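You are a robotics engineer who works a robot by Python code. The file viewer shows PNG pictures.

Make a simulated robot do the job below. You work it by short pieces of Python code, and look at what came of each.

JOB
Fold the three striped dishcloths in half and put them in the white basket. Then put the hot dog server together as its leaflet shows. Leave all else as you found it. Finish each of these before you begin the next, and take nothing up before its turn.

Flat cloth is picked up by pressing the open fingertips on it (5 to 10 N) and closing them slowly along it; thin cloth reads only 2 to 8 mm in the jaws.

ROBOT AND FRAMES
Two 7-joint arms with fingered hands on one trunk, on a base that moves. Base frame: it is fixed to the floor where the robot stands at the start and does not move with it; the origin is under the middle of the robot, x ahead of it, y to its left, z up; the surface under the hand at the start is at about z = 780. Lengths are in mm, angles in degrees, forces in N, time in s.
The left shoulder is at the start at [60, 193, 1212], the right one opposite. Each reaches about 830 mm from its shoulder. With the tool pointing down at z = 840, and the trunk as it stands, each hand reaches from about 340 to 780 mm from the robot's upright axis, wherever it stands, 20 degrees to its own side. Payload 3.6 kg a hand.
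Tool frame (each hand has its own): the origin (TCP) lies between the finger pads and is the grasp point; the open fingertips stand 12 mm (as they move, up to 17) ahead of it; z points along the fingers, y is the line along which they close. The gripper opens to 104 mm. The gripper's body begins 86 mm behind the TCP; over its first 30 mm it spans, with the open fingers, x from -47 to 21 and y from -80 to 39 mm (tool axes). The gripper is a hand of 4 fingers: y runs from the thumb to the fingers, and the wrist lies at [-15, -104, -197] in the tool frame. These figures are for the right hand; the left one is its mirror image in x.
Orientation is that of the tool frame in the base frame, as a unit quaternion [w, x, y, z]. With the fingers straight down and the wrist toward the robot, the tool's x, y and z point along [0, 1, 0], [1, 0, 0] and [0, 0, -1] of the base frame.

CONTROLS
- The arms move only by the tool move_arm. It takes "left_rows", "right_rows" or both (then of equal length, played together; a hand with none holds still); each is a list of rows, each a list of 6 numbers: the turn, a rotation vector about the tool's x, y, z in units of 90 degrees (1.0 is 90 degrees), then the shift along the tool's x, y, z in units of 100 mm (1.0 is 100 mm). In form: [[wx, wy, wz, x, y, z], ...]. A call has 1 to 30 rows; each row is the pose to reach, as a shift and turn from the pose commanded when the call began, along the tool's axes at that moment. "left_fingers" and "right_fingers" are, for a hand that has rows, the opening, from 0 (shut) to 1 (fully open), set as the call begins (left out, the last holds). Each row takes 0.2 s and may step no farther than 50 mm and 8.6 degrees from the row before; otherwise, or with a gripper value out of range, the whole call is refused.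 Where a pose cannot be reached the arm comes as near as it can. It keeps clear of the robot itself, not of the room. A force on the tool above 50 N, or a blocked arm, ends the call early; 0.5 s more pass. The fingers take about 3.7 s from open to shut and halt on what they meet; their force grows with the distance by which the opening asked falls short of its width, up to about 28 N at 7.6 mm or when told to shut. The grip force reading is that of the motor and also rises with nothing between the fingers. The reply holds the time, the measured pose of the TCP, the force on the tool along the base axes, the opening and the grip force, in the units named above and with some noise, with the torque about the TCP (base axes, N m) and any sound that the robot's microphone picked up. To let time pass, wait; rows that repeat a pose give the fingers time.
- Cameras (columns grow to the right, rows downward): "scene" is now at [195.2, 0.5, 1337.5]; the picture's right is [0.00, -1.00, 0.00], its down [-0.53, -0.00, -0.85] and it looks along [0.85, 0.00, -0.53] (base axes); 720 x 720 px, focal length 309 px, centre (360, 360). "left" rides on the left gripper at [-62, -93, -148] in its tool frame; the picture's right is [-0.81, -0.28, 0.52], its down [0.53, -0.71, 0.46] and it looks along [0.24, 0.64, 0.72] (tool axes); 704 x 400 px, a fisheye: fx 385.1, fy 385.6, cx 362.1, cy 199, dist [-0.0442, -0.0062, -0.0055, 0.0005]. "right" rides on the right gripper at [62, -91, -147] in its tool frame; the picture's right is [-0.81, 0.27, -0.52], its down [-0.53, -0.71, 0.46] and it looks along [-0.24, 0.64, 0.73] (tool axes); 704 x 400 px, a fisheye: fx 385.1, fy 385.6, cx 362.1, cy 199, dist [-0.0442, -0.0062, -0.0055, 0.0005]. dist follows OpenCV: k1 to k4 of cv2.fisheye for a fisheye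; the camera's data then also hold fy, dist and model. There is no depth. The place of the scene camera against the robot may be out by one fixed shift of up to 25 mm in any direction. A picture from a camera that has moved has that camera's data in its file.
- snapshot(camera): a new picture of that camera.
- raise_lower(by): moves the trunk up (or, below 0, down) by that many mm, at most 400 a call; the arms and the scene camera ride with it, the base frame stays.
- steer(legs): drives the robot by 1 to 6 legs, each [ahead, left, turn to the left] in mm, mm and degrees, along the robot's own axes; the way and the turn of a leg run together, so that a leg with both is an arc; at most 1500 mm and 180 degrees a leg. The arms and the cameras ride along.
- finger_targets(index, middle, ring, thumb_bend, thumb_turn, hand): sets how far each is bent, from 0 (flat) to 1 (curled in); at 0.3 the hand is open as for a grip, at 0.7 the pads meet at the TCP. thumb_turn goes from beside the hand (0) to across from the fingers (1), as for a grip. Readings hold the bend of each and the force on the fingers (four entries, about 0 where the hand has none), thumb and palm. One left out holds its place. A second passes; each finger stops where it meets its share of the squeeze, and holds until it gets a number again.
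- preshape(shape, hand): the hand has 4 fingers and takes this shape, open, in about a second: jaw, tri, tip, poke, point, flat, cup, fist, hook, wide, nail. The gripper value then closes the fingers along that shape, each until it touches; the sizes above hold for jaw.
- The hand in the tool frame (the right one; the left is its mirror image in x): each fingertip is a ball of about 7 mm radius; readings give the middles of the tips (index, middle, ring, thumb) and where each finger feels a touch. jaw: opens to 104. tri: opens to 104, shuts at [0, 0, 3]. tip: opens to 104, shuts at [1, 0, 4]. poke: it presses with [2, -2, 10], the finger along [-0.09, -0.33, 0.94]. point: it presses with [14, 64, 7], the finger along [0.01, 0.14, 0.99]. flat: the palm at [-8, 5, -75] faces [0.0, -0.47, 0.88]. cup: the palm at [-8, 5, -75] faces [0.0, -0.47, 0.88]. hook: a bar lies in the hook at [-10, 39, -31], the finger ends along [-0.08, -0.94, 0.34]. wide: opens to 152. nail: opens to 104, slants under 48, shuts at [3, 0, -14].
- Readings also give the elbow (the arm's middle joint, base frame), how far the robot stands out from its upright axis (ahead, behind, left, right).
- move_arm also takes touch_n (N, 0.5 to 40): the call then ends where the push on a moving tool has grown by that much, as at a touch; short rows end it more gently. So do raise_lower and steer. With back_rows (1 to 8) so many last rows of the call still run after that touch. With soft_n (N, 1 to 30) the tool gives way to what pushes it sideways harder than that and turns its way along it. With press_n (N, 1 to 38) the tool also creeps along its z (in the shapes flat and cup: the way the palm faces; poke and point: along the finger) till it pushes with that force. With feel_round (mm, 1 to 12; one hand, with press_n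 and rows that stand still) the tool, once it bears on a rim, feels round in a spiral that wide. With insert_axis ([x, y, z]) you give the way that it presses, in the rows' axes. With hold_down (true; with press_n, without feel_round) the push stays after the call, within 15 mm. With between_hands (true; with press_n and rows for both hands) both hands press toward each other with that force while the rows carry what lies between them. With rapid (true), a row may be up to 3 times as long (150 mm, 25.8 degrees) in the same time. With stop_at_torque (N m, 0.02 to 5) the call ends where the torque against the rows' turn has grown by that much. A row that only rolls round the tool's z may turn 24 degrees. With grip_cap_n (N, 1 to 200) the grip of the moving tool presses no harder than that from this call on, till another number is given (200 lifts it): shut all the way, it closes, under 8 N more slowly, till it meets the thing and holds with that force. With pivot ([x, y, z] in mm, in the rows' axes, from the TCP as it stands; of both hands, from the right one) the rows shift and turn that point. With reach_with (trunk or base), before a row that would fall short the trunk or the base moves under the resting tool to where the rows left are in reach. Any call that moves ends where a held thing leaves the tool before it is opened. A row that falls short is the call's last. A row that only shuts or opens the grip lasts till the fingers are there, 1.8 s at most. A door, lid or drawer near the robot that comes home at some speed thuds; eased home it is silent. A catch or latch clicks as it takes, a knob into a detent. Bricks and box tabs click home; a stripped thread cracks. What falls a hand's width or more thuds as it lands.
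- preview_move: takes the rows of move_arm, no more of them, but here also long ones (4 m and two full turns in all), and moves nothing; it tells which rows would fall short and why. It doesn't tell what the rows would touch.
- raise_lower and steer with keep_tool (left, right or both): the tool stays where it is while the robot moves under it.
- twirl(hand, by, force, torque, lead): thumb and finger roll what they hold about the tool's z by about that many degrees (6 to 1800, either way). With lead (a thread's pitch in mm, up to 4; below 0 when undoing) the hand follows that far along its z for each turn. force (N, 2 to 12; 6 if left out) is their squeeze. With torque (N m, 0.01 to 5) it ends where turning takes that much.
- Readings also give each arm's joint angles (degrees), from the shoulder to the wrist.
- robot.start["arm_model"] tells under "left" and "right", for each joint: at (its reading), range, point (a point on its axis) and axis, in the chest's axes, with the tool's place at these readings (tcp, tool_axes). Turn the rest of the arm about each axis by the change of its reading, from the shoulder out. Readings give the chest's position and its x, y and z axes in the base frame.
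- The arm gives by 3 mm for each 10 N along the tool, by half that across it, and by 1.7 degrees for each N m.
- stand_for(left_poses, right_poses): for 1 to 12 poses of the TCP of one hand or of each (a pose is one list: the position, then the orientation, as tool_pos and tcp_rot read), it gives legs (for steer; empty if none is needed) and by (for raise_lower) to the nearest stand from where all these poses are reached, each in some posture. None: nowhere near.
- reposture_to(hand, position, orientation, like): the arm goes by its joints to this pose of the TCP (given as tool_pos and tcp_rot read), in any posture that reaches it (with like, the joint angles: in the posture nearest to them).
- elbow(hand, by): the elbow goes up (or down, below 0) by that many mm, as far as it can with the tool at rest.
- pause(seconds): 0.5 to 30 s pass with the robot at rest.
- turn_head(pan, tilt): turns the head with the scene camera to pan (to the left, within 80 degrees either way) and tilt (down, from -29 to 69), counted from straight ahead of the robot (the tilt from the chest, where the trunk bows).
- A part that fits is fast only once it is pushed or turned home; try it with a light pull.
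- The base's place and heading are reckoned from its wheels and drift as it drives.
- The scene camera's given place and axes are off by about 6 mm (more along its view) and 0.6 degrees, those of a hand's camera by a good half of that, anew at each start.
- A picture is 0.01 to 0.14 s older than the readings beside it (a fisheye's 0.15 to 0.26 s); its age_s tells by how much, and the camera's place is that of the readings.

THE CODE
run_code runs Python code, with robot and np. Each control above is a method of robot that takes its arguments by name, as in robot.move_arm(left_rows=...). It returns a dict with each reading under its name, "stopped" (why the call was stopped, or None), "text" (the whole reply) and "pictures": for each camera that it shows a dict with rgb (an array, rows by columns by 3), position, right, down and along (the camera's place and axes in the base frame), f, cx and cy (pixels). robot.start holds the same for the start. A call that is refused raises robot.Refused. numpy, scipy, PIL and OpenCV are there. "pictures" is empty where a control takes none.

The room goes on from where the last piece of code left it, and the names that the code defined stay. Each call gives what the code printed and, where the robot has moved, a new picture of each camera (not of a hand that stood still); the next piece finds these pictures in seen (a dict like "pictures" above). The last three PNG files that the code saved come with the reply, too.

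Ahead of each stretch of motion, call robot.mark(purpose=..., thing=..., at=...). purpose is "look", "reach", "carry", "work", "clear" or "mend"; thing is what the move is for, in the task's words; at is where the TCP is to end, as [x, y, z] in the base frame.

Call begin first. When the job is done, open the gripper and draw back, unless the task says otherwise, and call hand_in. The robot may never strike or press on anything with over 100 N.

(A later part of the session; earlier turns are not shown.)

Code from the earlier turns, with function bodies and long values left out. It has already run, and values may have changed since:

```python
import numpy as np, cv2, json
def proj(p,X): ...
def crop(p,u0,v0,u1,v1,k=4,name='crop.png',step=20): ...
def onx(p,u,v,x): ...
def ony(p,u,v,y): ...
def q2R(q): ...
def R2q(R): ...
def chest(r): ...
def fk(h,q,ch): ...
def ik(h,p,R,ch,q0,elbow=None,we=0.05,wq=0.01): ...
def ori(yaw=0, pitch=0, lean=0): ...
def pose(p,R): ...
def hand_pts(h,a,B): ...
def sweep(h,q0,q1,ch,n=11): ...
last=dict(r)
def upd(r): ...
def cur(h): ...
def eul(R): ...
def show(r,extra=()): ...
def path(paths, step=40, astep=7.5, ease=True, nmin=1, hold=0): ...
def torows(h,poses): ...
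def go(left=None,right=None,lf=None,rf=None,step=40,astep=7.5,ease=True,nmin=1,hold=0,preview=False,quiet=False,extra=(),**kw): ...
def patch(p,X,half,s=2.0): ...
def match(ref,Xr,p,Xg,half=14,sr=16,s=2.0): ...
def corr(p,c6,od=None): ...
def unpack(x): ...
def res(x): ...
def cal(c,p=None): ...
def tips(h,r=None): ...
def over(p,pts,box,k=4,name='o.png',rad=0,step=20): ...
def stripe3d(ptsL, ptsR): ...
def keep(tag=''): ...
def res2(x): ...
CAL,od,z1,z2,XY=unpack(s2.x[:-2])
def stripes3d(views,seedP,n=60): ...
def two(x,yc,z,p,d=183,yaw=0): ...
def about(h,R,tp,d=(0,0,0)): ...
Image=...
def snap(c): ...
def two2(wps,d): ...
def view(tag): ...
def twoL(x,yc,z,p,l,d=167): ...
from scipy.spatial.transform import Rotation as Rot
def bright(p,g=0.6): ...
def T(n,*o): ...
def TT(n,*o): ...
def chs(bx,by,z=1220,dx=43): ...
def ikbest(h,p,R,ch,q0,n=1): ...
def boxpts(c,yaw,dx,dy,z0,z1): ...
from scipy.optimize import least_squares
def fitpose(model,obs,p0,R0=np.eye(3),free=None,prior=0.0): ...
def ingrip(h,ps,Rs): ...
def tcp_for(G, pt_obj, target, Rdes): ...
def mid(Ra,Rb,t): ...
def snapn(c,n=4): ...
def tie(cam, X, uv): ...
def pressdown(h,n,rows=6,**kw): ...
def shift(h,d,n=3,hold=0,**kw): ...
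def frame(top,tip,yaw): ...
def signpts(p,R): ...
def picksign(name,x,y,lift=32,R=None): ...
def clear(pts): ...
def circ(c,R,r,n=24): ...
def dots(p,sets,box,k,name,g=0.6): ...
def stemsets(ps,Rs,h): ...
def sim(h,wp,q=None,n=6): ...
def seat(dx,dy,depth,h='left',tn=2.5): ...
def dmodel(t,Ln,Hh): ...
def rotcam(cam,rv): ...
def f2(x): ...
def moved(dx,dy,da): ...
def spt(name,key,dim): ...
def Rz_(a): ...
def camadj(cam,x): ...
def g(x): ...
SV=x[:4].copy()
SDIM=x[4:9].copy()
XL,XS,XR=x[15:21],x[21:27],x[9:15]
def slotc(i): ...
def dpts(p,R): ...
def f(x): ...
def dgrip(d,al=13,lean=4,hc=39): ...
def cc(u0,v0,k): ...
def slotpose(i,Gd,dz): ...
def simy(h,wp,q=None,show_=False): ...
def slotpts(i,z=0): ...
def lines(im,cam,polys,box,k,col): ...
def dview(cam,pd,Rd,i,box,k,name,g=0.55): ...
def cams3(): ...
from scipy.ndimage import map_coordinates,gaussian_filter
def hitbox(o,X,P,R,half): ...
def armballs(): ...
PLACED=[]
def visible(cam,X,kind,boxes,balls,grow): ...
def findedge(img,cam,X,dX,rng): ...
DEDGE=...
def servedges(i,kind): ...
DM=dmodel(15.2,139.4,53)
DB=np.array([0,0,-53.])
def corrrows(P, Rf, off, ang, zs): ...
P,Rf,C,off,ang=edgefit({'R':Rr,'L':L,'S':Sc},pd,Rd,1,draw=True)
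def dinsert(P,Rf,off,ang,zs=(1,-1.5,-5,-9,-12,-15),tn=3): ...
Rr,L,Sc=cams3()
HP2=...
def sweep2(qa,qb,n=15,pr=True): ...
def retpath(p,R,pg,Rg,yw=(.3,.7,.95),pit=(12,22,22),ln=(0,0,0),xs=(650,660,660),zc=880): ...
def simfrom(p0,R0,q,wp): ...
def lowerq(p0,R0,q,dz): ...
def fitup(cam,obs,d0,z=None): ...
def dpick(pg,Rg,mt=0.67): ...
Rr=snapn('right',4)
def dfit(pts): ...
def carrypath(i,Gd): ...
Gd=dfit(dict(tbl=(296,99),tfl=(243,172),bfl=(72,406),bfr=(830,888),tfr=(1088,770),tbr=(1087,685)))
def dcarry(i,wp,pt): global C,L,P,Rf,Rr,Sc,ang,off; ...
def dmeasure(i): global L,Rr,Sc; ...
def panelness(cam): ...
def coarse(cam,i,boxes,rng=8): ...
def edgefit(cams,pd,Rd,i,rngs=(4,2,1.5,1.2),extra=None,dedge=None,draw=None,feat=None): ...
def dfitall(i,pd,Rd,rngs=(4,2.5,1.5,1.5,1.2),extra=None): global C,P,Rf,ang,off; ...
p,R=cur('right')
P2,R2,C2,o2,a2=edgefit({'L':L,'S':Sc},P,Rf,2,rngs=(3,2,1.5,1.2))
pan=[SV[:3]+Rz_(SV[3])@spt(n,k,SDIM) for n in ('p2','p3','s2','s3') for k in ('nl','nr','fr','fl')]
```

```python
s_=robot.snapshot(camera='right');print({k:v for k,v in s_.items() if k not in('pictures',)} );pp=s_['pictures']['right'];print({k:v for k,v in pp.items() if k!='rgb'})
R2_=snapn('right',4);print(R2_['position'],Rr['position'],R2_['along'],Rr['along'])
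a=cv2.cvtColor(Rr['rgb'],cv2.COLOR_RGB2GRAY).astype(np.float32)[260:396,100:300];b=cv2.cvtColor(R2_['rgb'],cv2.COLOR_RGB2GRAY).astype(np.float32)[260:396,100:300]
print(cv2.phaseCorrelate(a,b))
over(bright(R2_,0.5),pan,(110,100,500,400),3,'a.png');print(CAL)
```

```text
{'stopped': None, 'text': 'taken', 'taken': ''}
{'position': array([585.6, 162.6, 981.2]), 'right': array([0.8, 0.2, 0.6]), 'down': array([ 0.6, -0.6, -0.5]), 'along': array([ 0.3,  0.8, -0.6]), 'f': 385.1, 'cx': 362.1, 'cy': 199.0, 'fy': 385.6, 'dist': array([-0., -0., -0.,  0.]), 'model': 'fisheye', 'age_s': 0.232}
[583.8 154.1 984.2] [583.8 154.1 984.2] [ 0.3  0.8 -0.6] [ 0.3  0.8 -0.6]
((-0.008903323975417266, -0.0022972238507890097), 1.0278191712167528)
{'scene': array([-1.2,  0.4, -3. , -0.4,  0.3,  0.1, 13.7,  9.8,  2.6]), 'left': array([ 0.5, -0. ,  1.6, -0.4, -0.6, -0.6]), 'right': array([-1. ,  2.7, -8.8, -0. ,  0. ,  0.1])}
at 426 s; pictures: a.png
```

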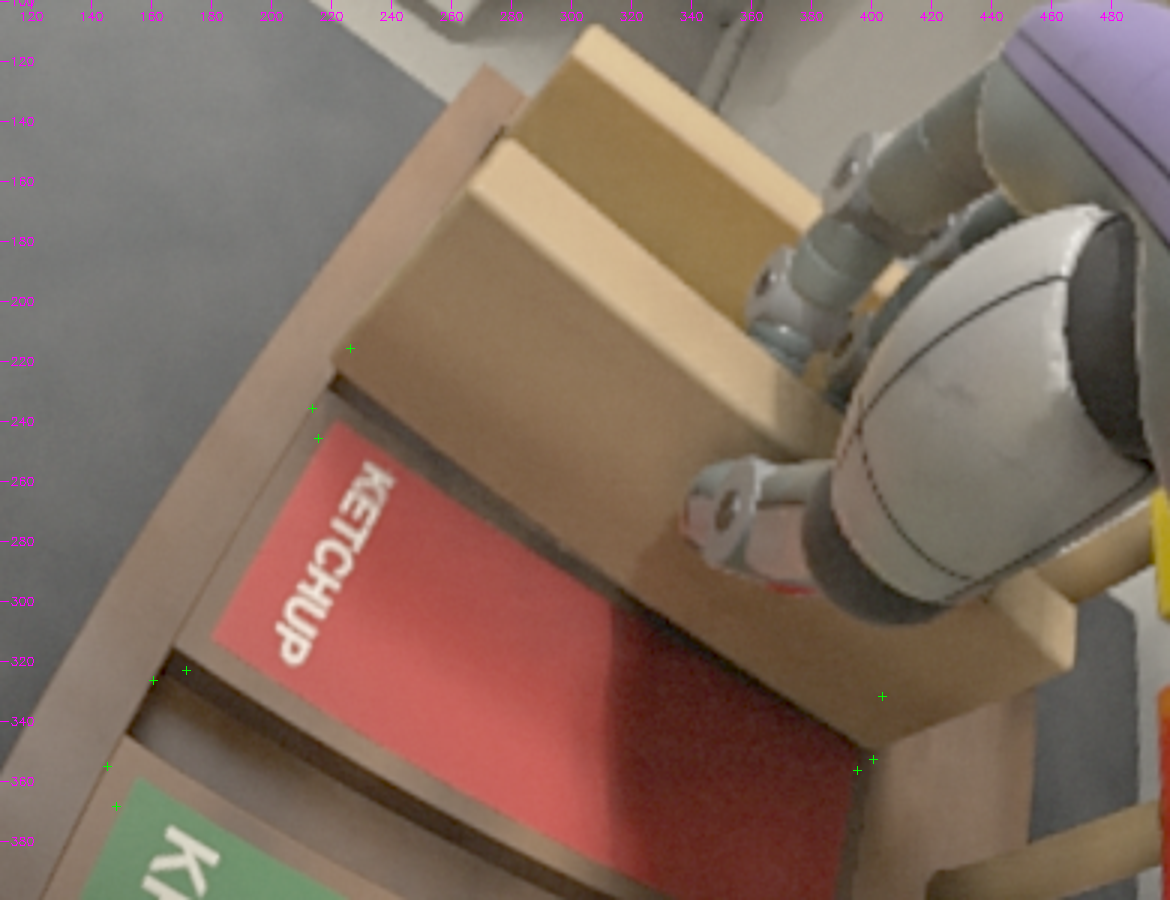

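```python
r=upd(robot.pause(seconds=0.5));print(r['right_tool_pos'],r['time'])
Gd=ingrip('right',P2+[3,3.5,-2],R2)
dmeasure(2)
```

```text
[656.8, 278.6, 858.8] 426.9
predicted [-2.5  0.1  8.8]
coarse [30.1  2.  -2.5] 63
R [(57, 0.63), (55, 0.49)] L [(61, 0.26), (82, 0.2)] S [(33, 0.19), (65, 0.22)] 
bottom centre - slot [-3.8 -2.4  7.5] rot about x,y,z [-0.1  1.9 -1.9]
at 427 s; pictures: scene, a.png, b.png, c.png
```

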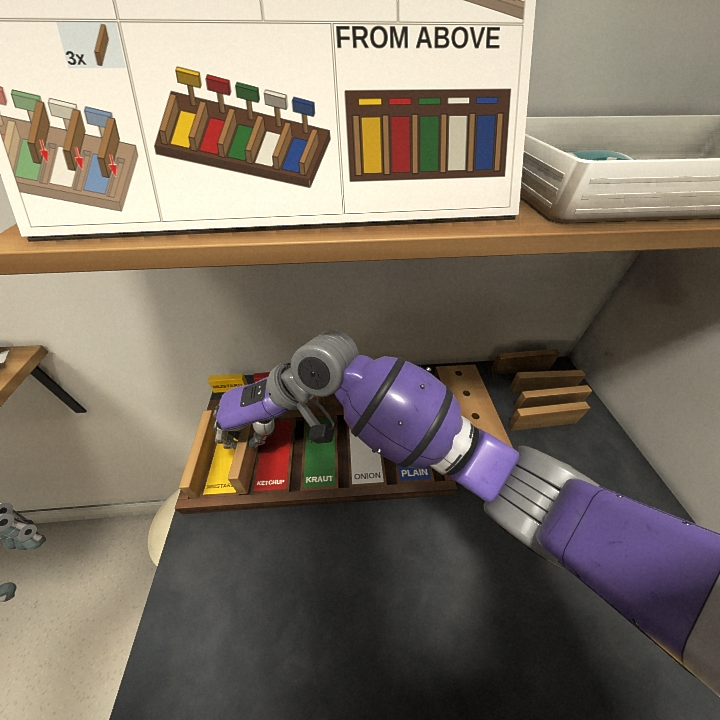

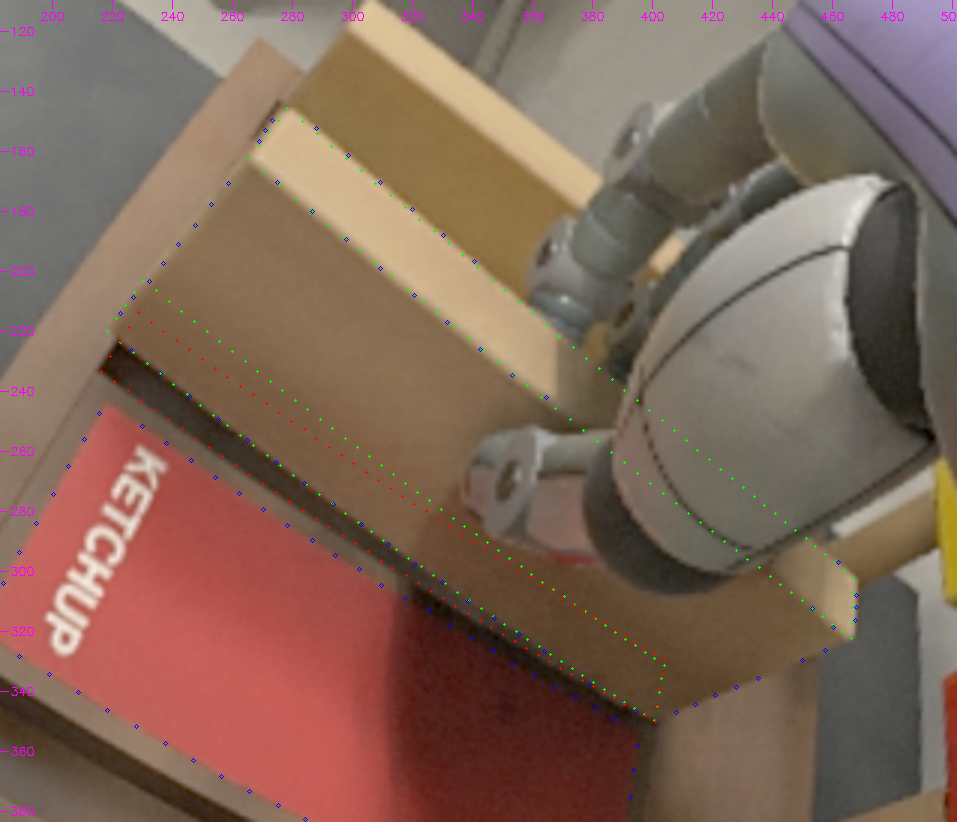

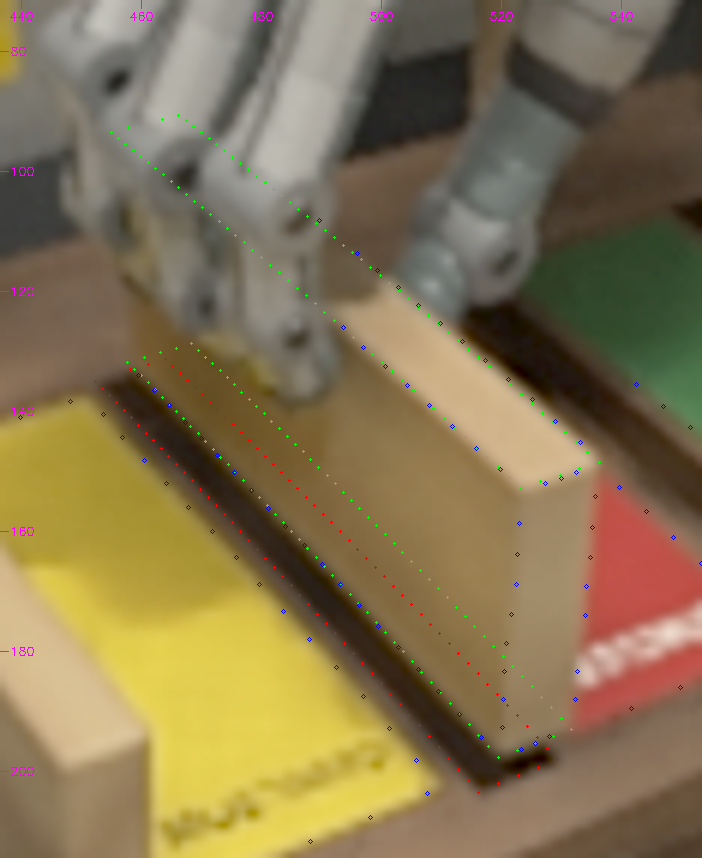

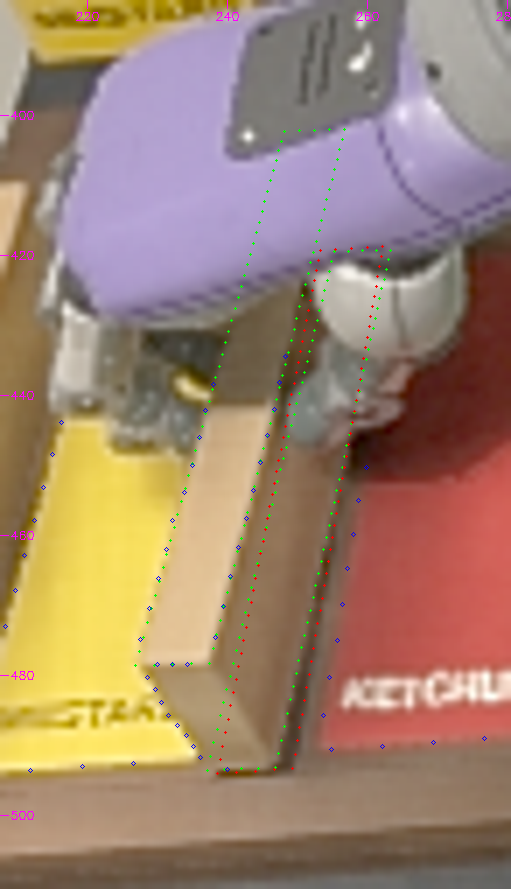

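```python
def dalign(i):
    global Gd
    Gd=ingrip('right',P,Rf)
    r=upd(robot.move_arm(right_rows=corrrows(P,Rf,off,ang,[min(off[2],5),3,3])));print(r['right_tool_pos'],r['right_force'])
    dmeasure(i)
dalign(2)
```

```text
[659.1, 280.9, 854.4] [-0.5, 0.7, -0.9]
predicted [-0.3  0.1  3.2]
coarse [30.4  3.  -2. ] 65
R [(61, 0.57), (55, 0.53)] L [(59, 0.27), (84, 0.21)] S [(32, 0.32), (64, 0.23)] 
bottom centre - slot [-0.8 -0.1  3.2] rot about x,y,z [-0.   0.4  0. ]
at 428 s; pictures: scene, right, a.png, b.png, c.png
```

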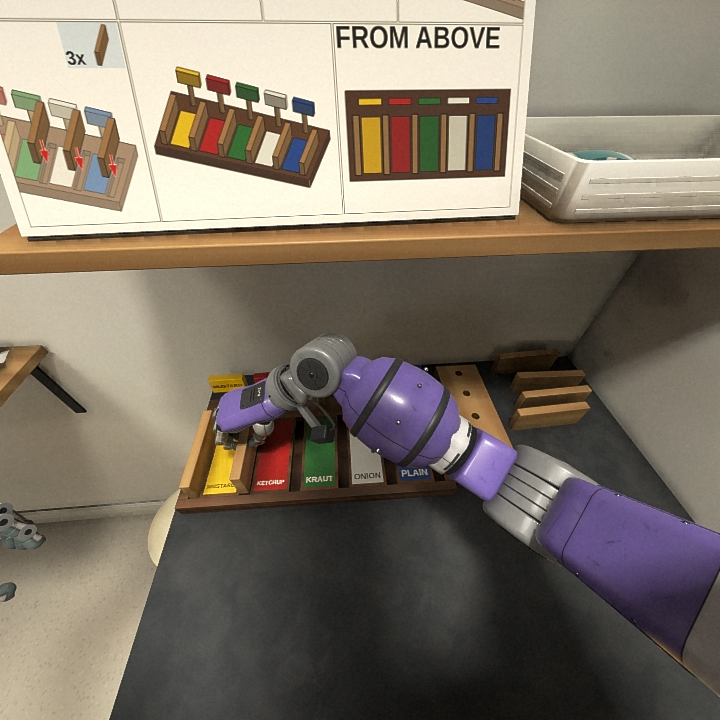

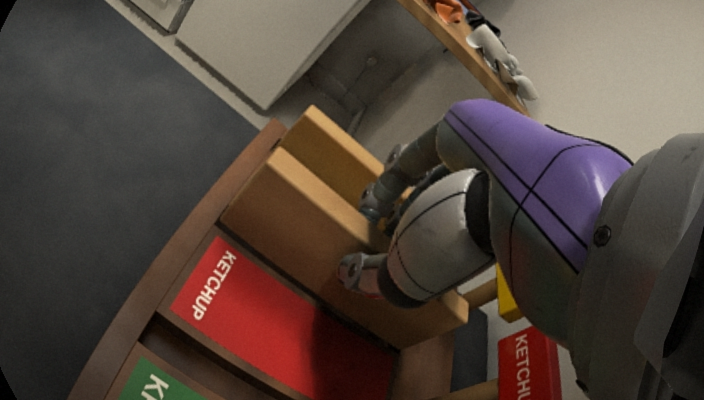

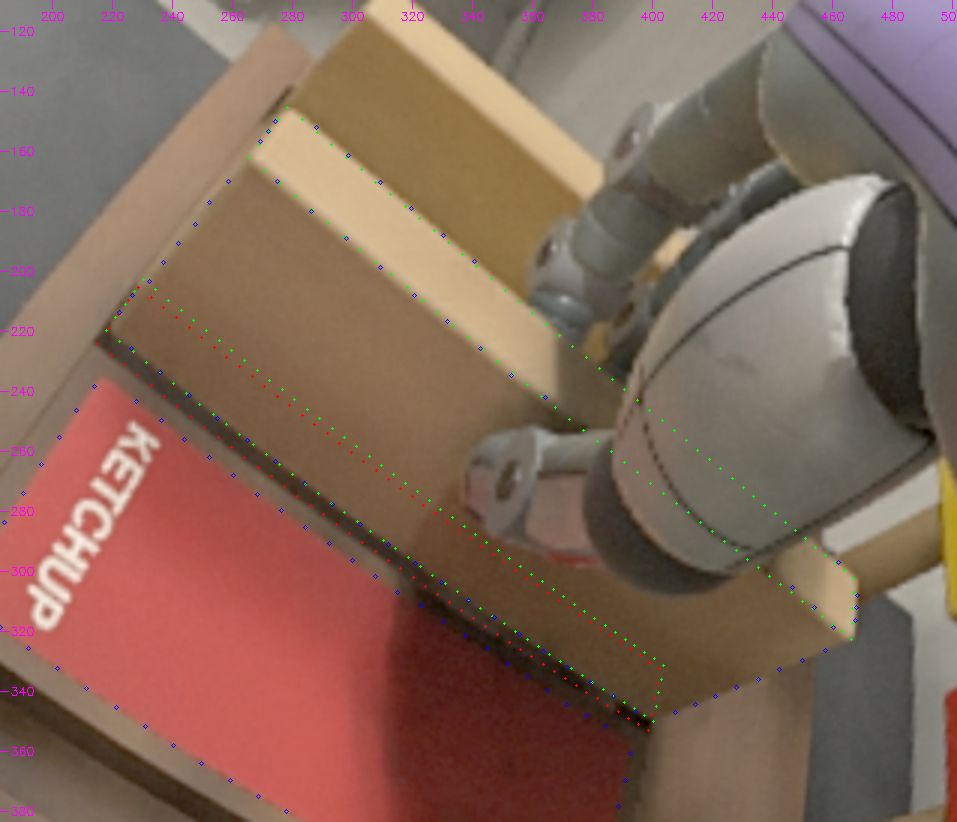

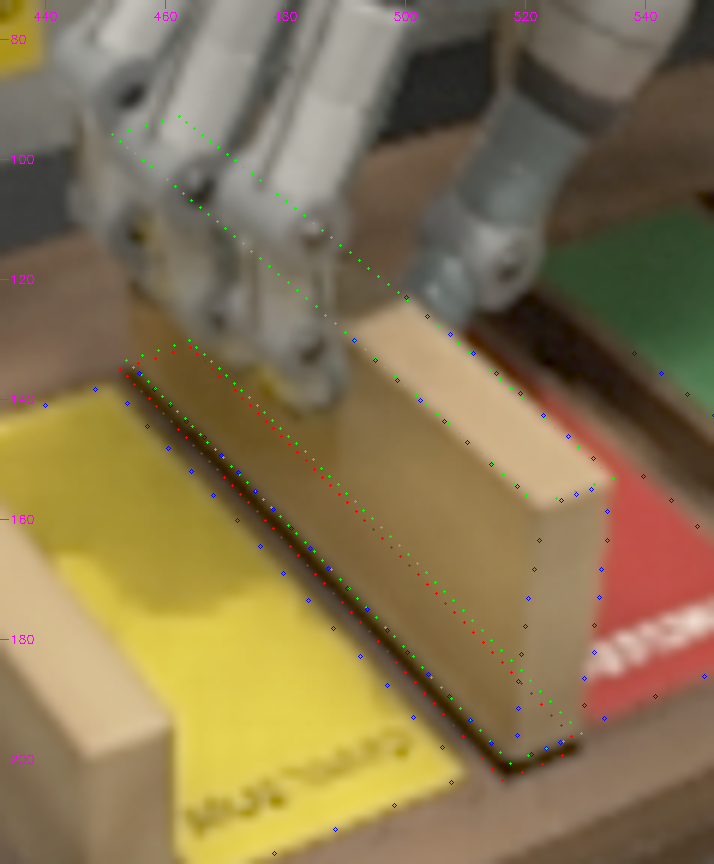

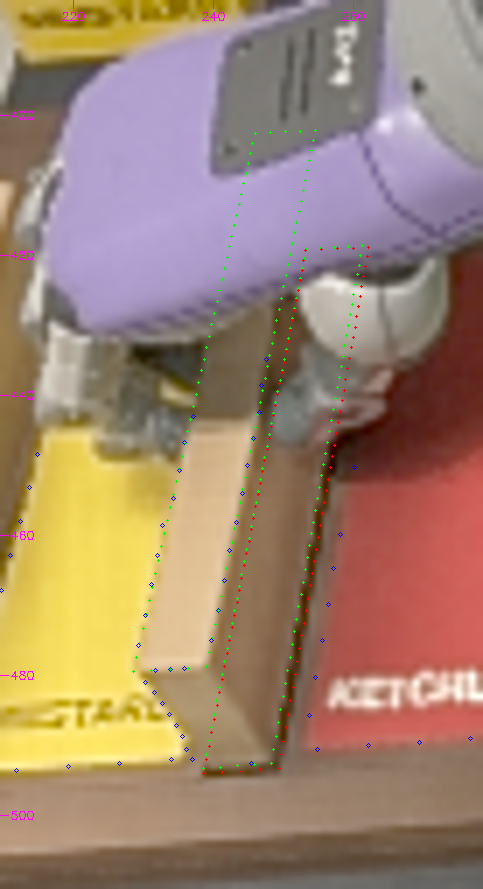

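```python
def dseat(i,off,ang):
    global Gd
    Gd=ingrip('right',P,Rf);p,R=cur('right')
    robot.mark(purpose='carry',thing='divider',at=[float(round(p[0])),float(round(p[1])),float(round(p[2]-15))])
    dinsert(P,Rf,off,ang);p,R=cur('right');pd=p+R@Gd[0];Rd=R@Gd[1];d=pd+Rd@DB-slotc(i);print('bottom - slot',d)
    Rr=snapn('right',3);L=camadj(snapn('left',3),XL)
    dview(Rr,pd,Rd,i,(190,130,490,400),3,'a.png');uv=proj(L,pd).astype(int);dview(L,pd,Rd,i,(uv[0]-55,max(0,uv[1]-50),min(704,uv[0]+65),uv[1]+85),6,'b.png')
    return d
dseat(2,off*[.55,1,1],ang*.7)
```

```text
stopped in row 6 (right hand): the force on the tool changed by as much as was asked; the commanded pose now lies on the row's line, as far along as the tool got [659.6, 280.9, 837.9] [-0.6, 0.3, 0.6] [-0.05, -0.08, -0.06] [11.2, 6.6, 0.0, 0.0, 18.2, 0.0] None
bottom - slot [  0.1  -0.1 -13.3]
at 430 s; pictures: scene, right, a.png, b.png
```

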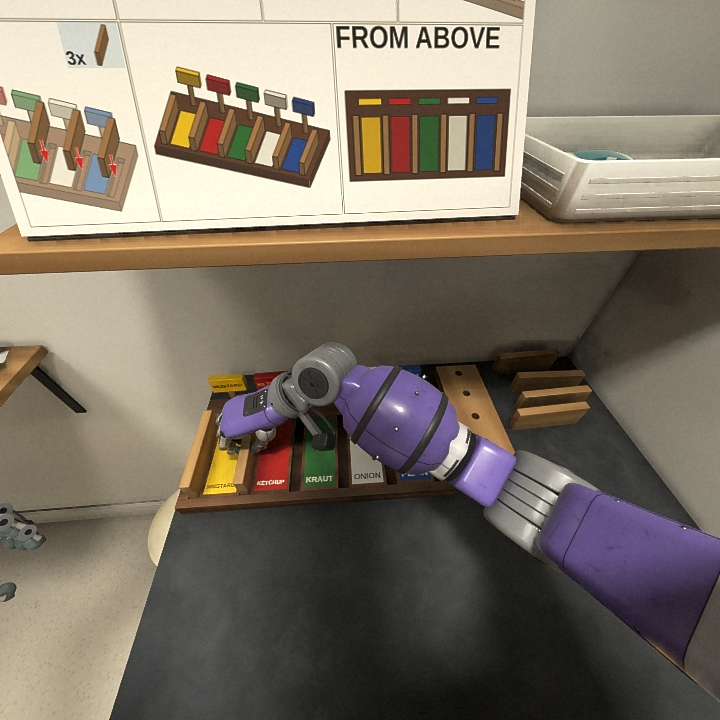

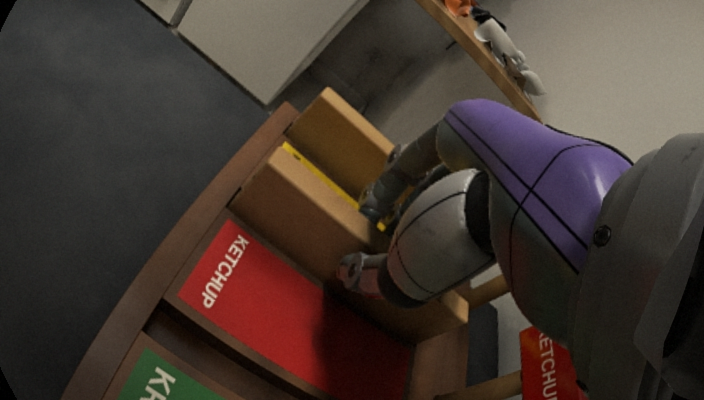

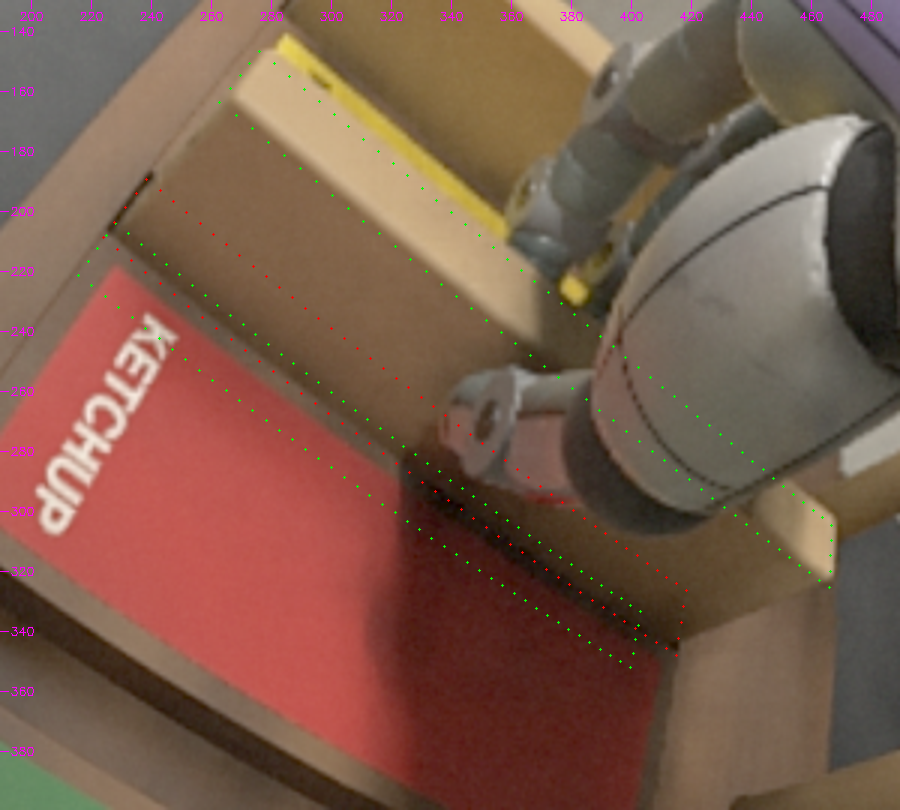

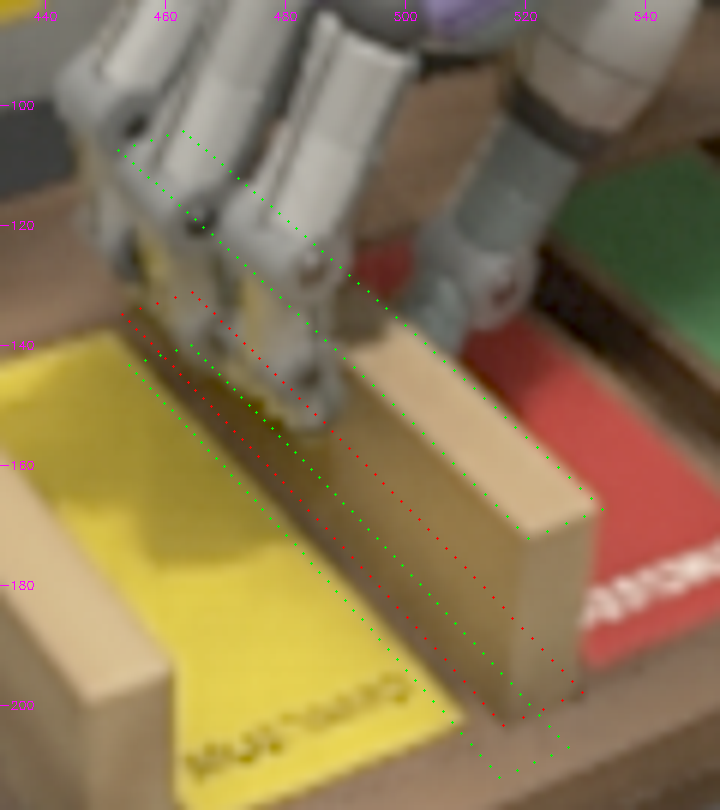

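```python
def drelease(i,op=0.39):
    PLACED.append((slotc(i)+[0,0,53-12.2],Rz_(90+SV[3])));p,R=cur('right')
    robot.mark(purpose='clear',thing='divider',at=[float(round(p[0])),float(round(p[1]-10)),float(round(p[2]+36))])
    r=shift('right',(0,0,0),1,1,right_fingers=op);print(r['right_joint angles'],r['right_elbow'])
drelease(2)
pg,Rg,op=dgrip([695.5,-276,2.4]);p,R=cur('right')
def retpath(p,R,pg,Rg,yw=(.35,.72,.95),pit=(14,20,19),zc=880):
    wp=[(p+[0,0,18],R),(p+[-2,-8,36],R)]
    y0=p[1]-8;y1=pg[1];e0=eul(R);e1=eul(Rg)
    for t,s_,pp in zip((.27,.55,.8),yw,pit):
        y=y0+(y1-y0)*t;x_=660 if y>-70 else 660+(pg[0]-660)*min(1,(-70-y)/(-70-y1)*1.1)
        wp.append(((x_,y,zc),ori(e0[0]+(e1[0]-e0[0])*s_,pp,3)))
    return wp+[(pg+[0,8,44],Rg),(pg+[0,0,30],Rg)]
for yw in ((.35,.72,.95),(.25,.6,.9),(.45,.85,1)):
    simy('right',retpath(p,R,pg,Rg,yw))
```

```text
t 430.7 None pos [659.5, 280.9, 837.8] F [-0.6, 0.6, -0.2] M [-0.05, -0.08, -0.06] w 26.3 ff [0.1, 0.0, 0.1, 0.0, 0.0, 0.1] {'right_mean force': [-0.61, 0.51, 0.2]}
[56.7, 12.6, -44.5, 89.7, 56.1, -62.7, -41.7] [488.0, -87.0, 964.0]
18 rows; elbow ymin -286 hand ymin -340 shelf 71.0 err 0.0 q [ -5.  36.  31. 116.  39. -45.   2.] elb [ 240. -286.  987.]
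17 rows; elbow ymin -276 hand ymin -340 shelf 71.0 err 0.0 q [ -4.  33.  32. 116.  39. -47.  -1.] elb [ 241. -276.  978.]
19 rows; elbow ymin -298 hand ymin -340 shelf 72.0 err 0.0 q [ -8.  38.  30. 116.  38. -43.   6.] elb [ 239. -298.  999.]
at 431 s; pictures: scene, right
```

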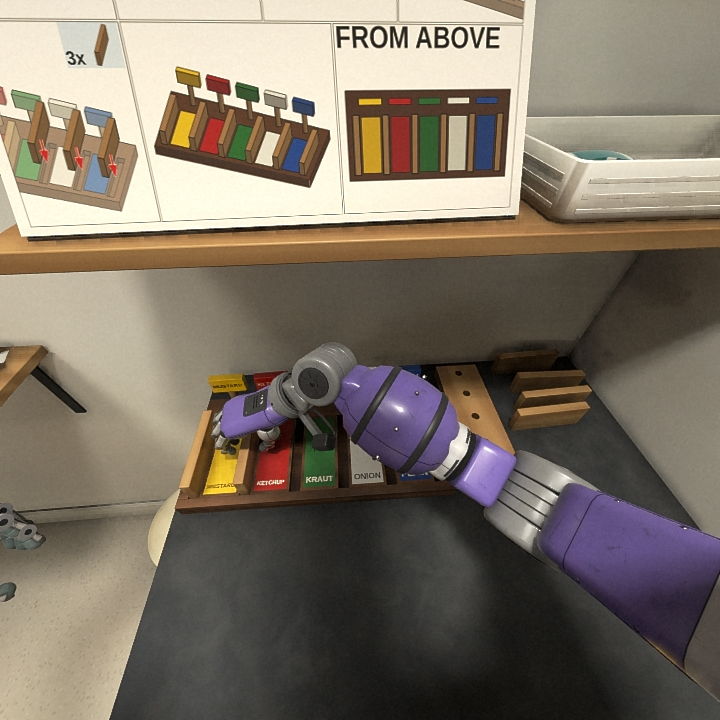

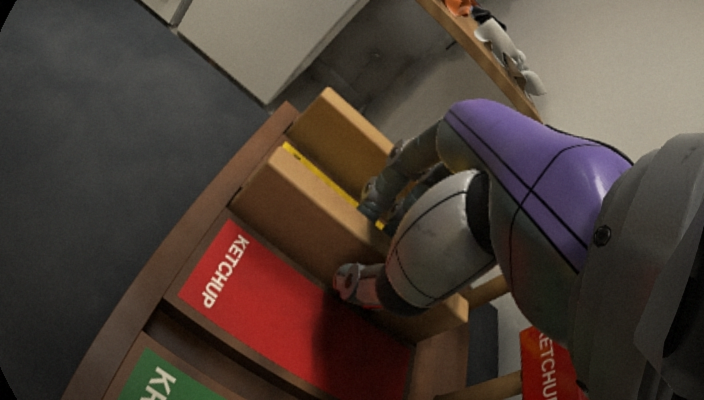

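```python
def autofit(cam,d0,rngs=(6,3,2,1.5),z=833.5,others=()):
    # edge fit of an upright divider on the table in the right camera
    img=gaussian_filter(bright(cam,0.6)['rgb'].astype(float),(0.5,0.5,0));x=np.r_[d0,z]
    for rng in rngs:
        P=np.array([x[0],x[1],x[3]]);R=Rz_(x[2]);M=[]
        for a,b in DEDGE['R']:
            A,B=DM[a],DM[b];ln=np.linalg.norm(B-A)
            for t in (np.linspace(.04,.96,20) if ln>100 else np.linspace(.12,.88,8) if ln>30 else np.linspace(.3,.7,3)):
                m=A*(1-t)+B*t;X=P+R@m;u,v=proj(cam,X)
                if cv2.pointPolygonTest(OPENPOLY,(float(u),float(v)),True)<-2 and visible(cam,X,'X',[(P,R)]+list(others),[],[-.6]+[2]*len(others)):
                    e=findedge(img,cam,X,R@(B-A)/ln,rng)
                    if e: M.append((m,e[0],e[1]))
        def res(x): return np.r_[[(proj(cam,np.array([x[0],x[1],x[3]])+Rz_(x[2])@m)-uv)@n for m,uv,n in M],(x[3]-z)*2]
        s=least_squares(res,x,loss='soft_l1',f_scale=0.4);x=s.x
    print('divider',np.round(x,1),len(M),'rms',round(float(np.sqrt((s.fun**2).mean())),2));return x
OPENPOLY=np.array([(350,215),(378,150),(440,95),(704,90),(704,400),(560,400),(530,330),(490,280),(440,328),(405,340),(370,344),(335,332),(323,315),(330,295),(378,285),(383,245),(360,235)],np.int32)
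def dhover(wp,pg,d0,nxt=None):
    global Rr
    robot.mark(purpose='reach',thing='divider',at=[float(v) for v in np.round(pg)])
    r=go(right=wp,hold=1,quiet=True);print(r['stopped'],r['right_tool_pos'],r['right_elbow'],r['right_joint angles'],r['right_width'])
    Rr=snapn('right',5);x=autofit(Rr,d0);pts=dpts(np.array([x[0],x[1],x[3]]),Rz_(x[2]));y=None
    if nxt is not None:
        y=autofit(Rr,np.array(nxt),others=[(np.array([x[0],x[1],x[3]]),Rz_(x[2]))]);pts+=dpts(np.array([y[0],y[1],y[3]]),Rz_(y[2]))
    over(bright(Rr,0.5),pts,(170,90,470,390),3,'a.png');p,R=cur('right');print('tips',[np.round(p+R@np.array(t),1) for t in last['right_fingertips']])
    return x,y
x3,x4=dhover(retpath(p,R,pg,Rg,(.25,.6,.9)),pg,[695.5,-276,2.4],[734,-304,2.1])
```

```text
None [684.0, -274.8, 851.5] [238.0, -293.0, 994.0] [-6.9, 37.2, 30.2, 115.4, 38.6, -43.6, 3.7] 40.3
divider [ 695.9 -273.7    6.1  833.5] 0 rms 0.0
divider [ 731.7 -301.3    1.6  833.5] 18 rms 0.83
tips [array([ 710.9, -267.3,  855.2]), array([ 710.4, -284.7,  856.5]), array([ 711.6, -300.6,  861.1]), array([ 658.4, -277.1,  840.5])]
at 435 s; pictures: scene, right, a.png
```

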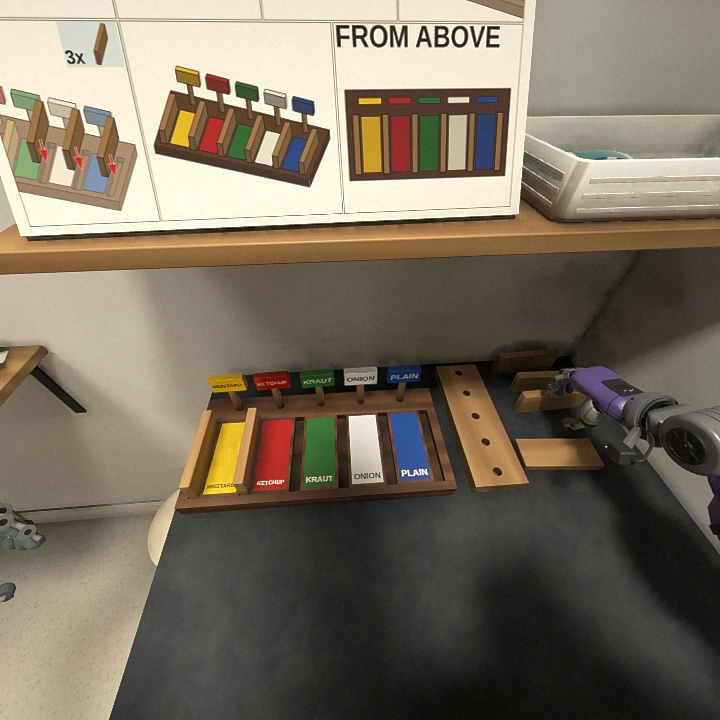

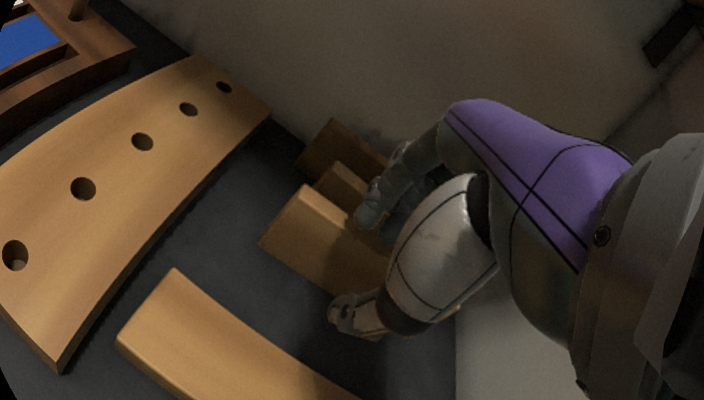

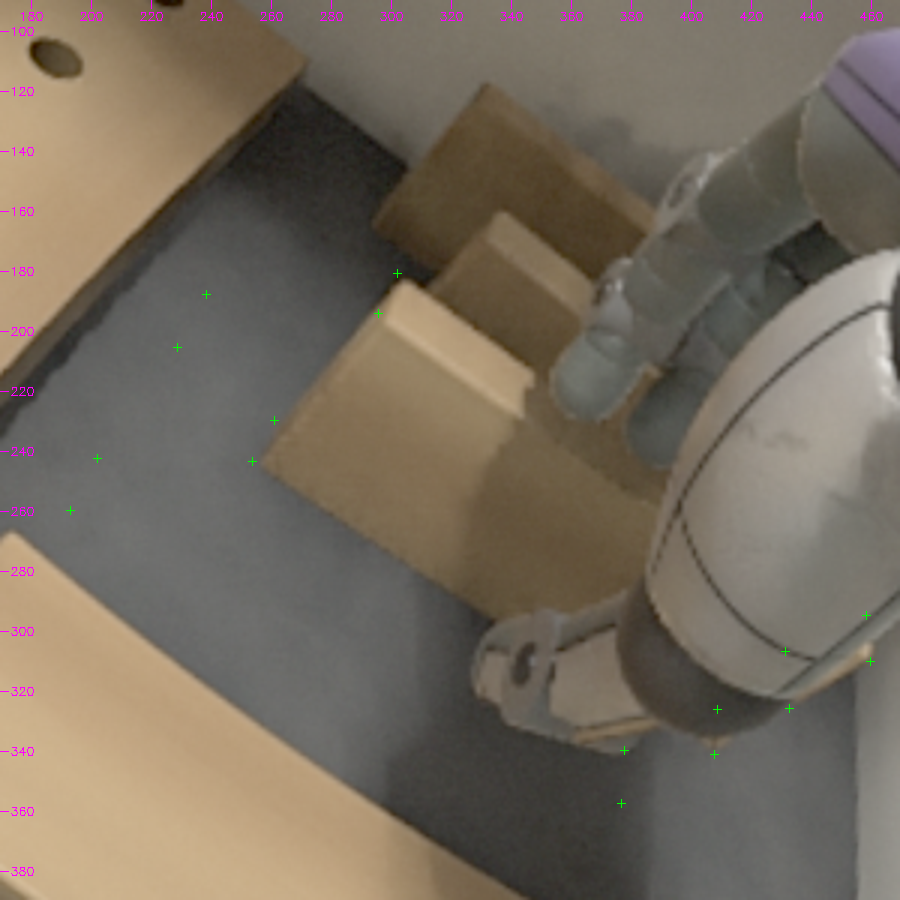

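```python
print(last.get('text'))
sv={k:last[k] for k in ('right_tool_pos','right_tcp_rot')};qq=Rot.from_matrix(R).as_quat()
print(p,eul(R),pg,eul(Rg))
last['right_tool_pos']=list(p);last['right_tcp_rot']=[qq[3],*qq[:3]]
try:
    out=path({'right':retpath(p,R,pg,Rg,(.25,.6,.9))})['right']
finally: last.update(sv)
for a,B in out:
    Pn=HP2[:,:3]@B.T+a;j=np.argmin(Pn[:,2]-HP2[:,3]);print(np.round(a),eul(B),j,np.round(Pn[j]))
Sc=camadj(snapn('scene',5),XS);crop(bright(Sc,0.6),480,340,640,490,6,'a.png');crop(bright(Rr,0.6),90,240,400,400,4,'b.png');
```

```text
time: 434.8
left_tool_pos: [486.2, 471.8, 934.9]
left_tcp_rot: [0.199, 0.722, 0.654, -0.102]
left_force: [0.3, -0.5, 0.4]
left_moment: [0.07, 0.05, 0.03]
left_width: 27.4
left_grip_force: 0.0
left_shape: jaw
left_bend: [0.59, 0.6, 0.59, 0.59, 1.0]
left_finger forces: [0.1, 0.0, 0.0, 0.0, 0.0, 0.0]
left_fingertips: [[-5.5, 20.9, 3.5], [11.3, 21.2, 3.4], [26.5, 21.1, -0.1], [0.8, -21.9, 2.6]]
left_joint angles: [-6.2, 44.2, 36.0, 124.3, 86.5, -66.5, -7.7]
left_elbow: [90.0, 509.0, 1018.0]
right_tool_pos: [684.0, -274.8, 851.5]
right_tcp_rot: [0.125, 0.68, 0.717, 0.084]
right_force: [-0.4, 0.2, -0.2]
right_moment: [-0.01, -0.07, -0.02]
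right_width: 40.3
right_grip_force: 0.1
right_shape: jaw
right_bend: [0.54, 0.54, 0.54, 0.54, 1.0]
right_finger forces: [0.0, 0.0, 0.0, 0.0, 0.1, 0.0]
right_fingertips: [[6.1, 27.2, 4.0], [-11.3, 26.1, 3.5], [-27.5, 27.6, 0.2], [-0.5, -27.8, 3.1]]
right_joint angles: [-6.9, 37.2, 30.2, 115.4, 38.6, -43.6, 3.7]
right_elbow: [238.0, -293.0, 994.0]
right joints allow a turn about the tool's z of: [280.0, -200.0]
trunk travel left (down, up): [-443.0, 93.0]
robot x, y, heading: [200.6, 104.6, 11.7]
stands out: [450.0, 260.0, 520.0, 510.0]
chest position: [241.2, 108.2, 1220.9]
chest axes: [[0.8946, 0.1829, -0.4078], [-0.2003, 0.9797, 0.0], [0.3995, 0.0817, 0.9131]]
head pan, tilt: [-16.1, 45.9]
[659.5 280.9 837.8] [92.1 10.7  6.9] [ 685.4 -274.2  823.4] [ 2.4 17.   4. ]
[659. 281. 859.] [92.1 10.7  6.9] 3 [661. 253. 851.]
[658. 258. 876.] [88.8 11.3  6.4] 3 [658. 231. 867.]
[658. 222. 878.] [82.9 12.2  5.4] 3 [656. 194. 869.]
[659. 178. 880.] [77.  13.1  4.4] 3 [654. 151. 870.]
[660. 135. 880.] [71.2 13.8  3.3] 3 [652. 109. 870.]
[660.  99. 880.] [64.4 15.   3.2] 3 [649.  74. 870.]
[660.  64. 880.] [57.2 16.4  3.4] 3 [646.  41. 869.]
[660.  29. 880.] [50.  17.8  3.4] 3 [643.   8. 868.]
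[660.  -6. 880.] [42.8 19.1  3.2] 3 [641. -24. 868.]
[660. -41. 880.] [35.7 19.9  3. ] 3 [639. -57. 867.]
[663. -77. 880.] [28.4 19.6  2.9] 3 [640. -90. 867.]
[ 667. -114.  880.] [21.2 19.4  2.9] 3 [ 642. -124.  868.]
[ 671. -151.  880.] [14.  19.1  3. ] 3 [ 646. -158.  868.]
[ 676. -190.  879.] [ 9.2 18.5  3.2] 3 [ 650. -195.  867.]
[ 682. -232.  876.] [ 5.9 17.8  3.6] 3 [ 656. -236.  864.]
[ 685. -265.  868.] [ 2.5 17.   4. ] 3 [ 659. -267.  856.]
[ 685. -274.  853.] [ 2.4 17.   4. ] 3 [ 659. -276.  842.]
at 435 s; pictures: a.png, b.png
```

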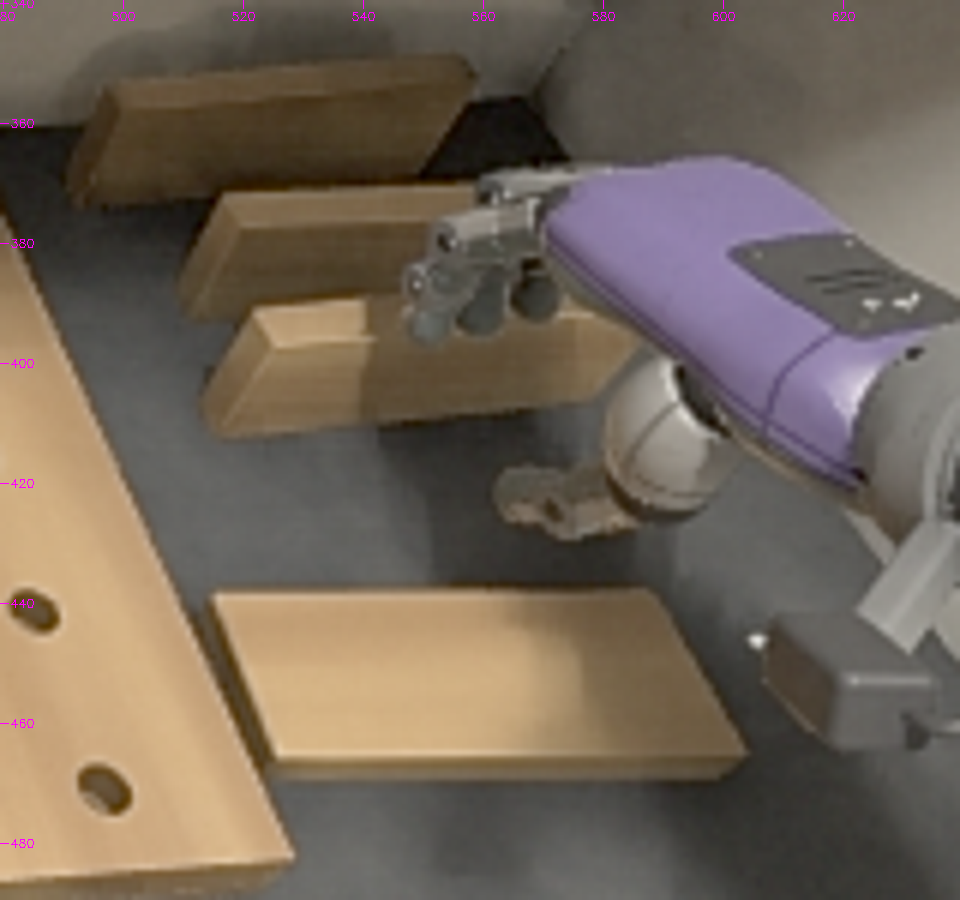

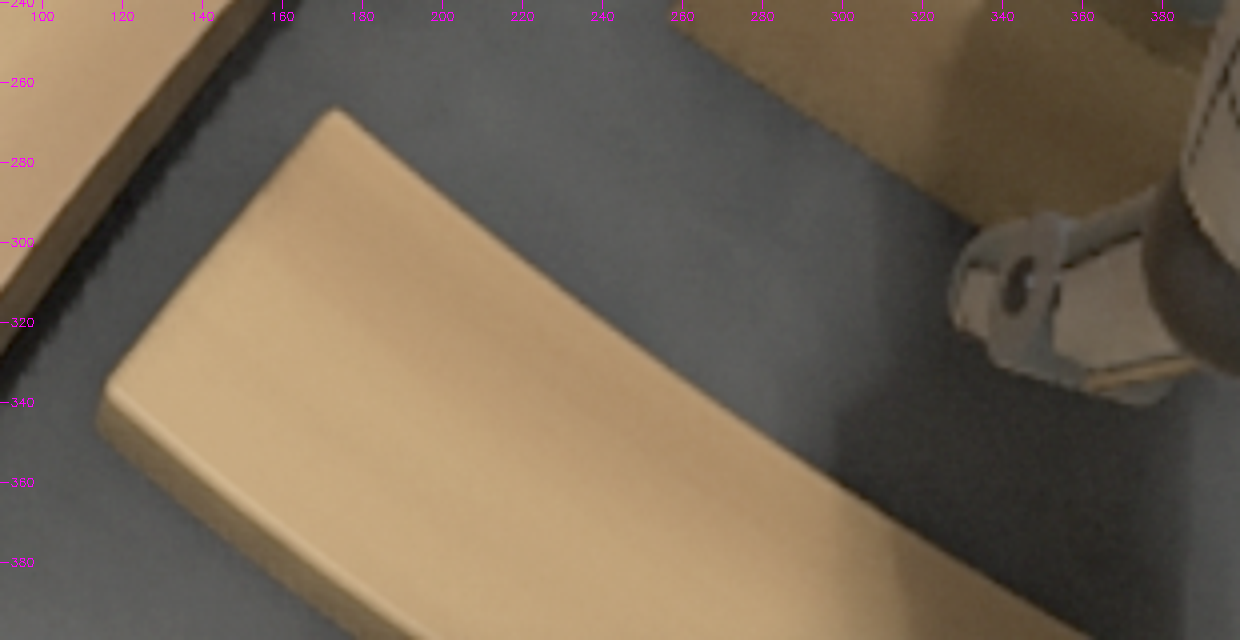

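```python
ca=cc(90,240,4);cs=cc(480,340,6)
# lying frame: local z (height) points away from me, local -x (front face) points up
RL=Rot.from_euler('y',90,degrees=True).as_matrix()
obs=[(Rr,'tfl',*ca(335,103)),(Rr,'bfl',*ca(103,385)),(Rr,'bbl',*ca(95,428)),(Sc,'tfl',*cs(210,593)),(Sc,'tfr',*cs(650,587)),(Sc,'bfr',*cs(749,755)),(Sc,'bfl',*cs(275,757)),(Sc,'bbr',*cs(722,779))]
def f_(x): return np.concatenate([proj(c_,np.array([x[0],x[1],x[3]])+Rz_(x[2])@RL@DM[k])-[u,v] for c_,k,u,v in obs]+[[(x[3]-788.1)*1]])
s=least_squares(f_,[660,-275,0,788]);print(np.round(s.x,1),np.round(s.fun,1))
PF=np.array([s.x[0],s.x[1],788.1]);RF=Rz_(s.x[2])@RL;CF=PF+RF@[0,0,-26.5];print(CF)
Rg=ori(s.x[2],1,1);pg=CF+Rz_(s.x[2])@[0,-42,0];pg[2]=793.5
w=[((pg[0]+12,-300,852),mid(cur('right')[1],Rg,.6)),(pg+[0,0,32],Rg),(pg,Rg)]
q=simy('right',w)
ph,Rh=np.array([600,10,980.]),ori(5,88,0)
w3=[(pg+[0,0,40],Rg),((610,-230,900),ori(0,25,0)),((600,-100,970),ori(4,65,0)),(ph,Rh)]
q2=simfrom(pg,Rg,q,w3);print(np.round(fk('right',q2,chest(last))[2]))
pl,Rl=np.array([597,66,997.]),ori(5,4,4)
sim('left',[((540,300,1010),ori(-3,8,15)),((590,130,1040),Rl),(pl+[0,0,35],Rl),(pl,Rl),((640,150,940),ori(-45,4,4)),((660,208,858),ori(-90,4,4))]);
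```

```text
[ 654.5 -267.7   -3.7  786.6] [-1.   0.   0.7 -0.2 -0.5 -0.9  1.3  0.4  1.3  0.5  0.6 -0.6  1.4  0.2  0.2 -0.9 -1.5]
[ 628.1 -266.   788.1]
5 rows; elbow ymin -310 hand ymin -368 shelf 133.0 err 0.0 q [-11.  39.  31. 110.  42. -53.   7.] elb [ 228. -301. 1006.]
14 rows; elbow ymin -308 hand ymin -368 shelf 134.0 err 0.0 q [-14.   0.  -6. 120.  11.  44. -18.] elb [ 133. -108.  948.]
[[ 284.  -10. 1213.]
 [ 298.  -77. 1213.]
 [ 242.  -88. 1139.]
 [ 133. -108.  948.]
 [ 216.  -80.  908.]
 [ 401.  -23.  882.]
 [ 446.  -19.  914.]]
[ 540  300 1010] [ 125.   74. -110.  144.   50.  -49.   75.] 25.3 3.2 elb [ 269.  610. 1223.] wr [ 445.  384. 1181.] clr 125
[ 590  130 1040] [ 170.   -1. -131.  133.   65.  -45.  138.] 0.0 0.0 elb [ 413.  311. 1460.] wr [ 470.  148. 1228.] clr 101
[ 597.   66. 1032.] [ 168.  -11. -125.  123.   73.  -47.  136.] 0.0 0.0 elb [ 425.  257. 1446.] wr [ 477.   84. 1220.] clr 94
[597.  66. 997.] [ 163.  -14. -128.  123.   65.  -48.  143.] 0.0 0.0 elb [ 445.  244. 1424.] wr [ 477.   84. 1185.] clr 93
[640 150 940] [ 145.   14. -145.  116.    9.  -12.  117.] 0.0 0.0 elb [ 479.  413. 1349.] wr [ 577.  253. 1128.] clr 11
[660 208 858] [ 122.   19. -137.   80.  -11.   39.   85.] 0.0 0.0 elb [ 499.  443. 1231.] wr [ 688.  326. 1046.] clr -3
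at 435 s; pictures: none, as the robot has not moved
```

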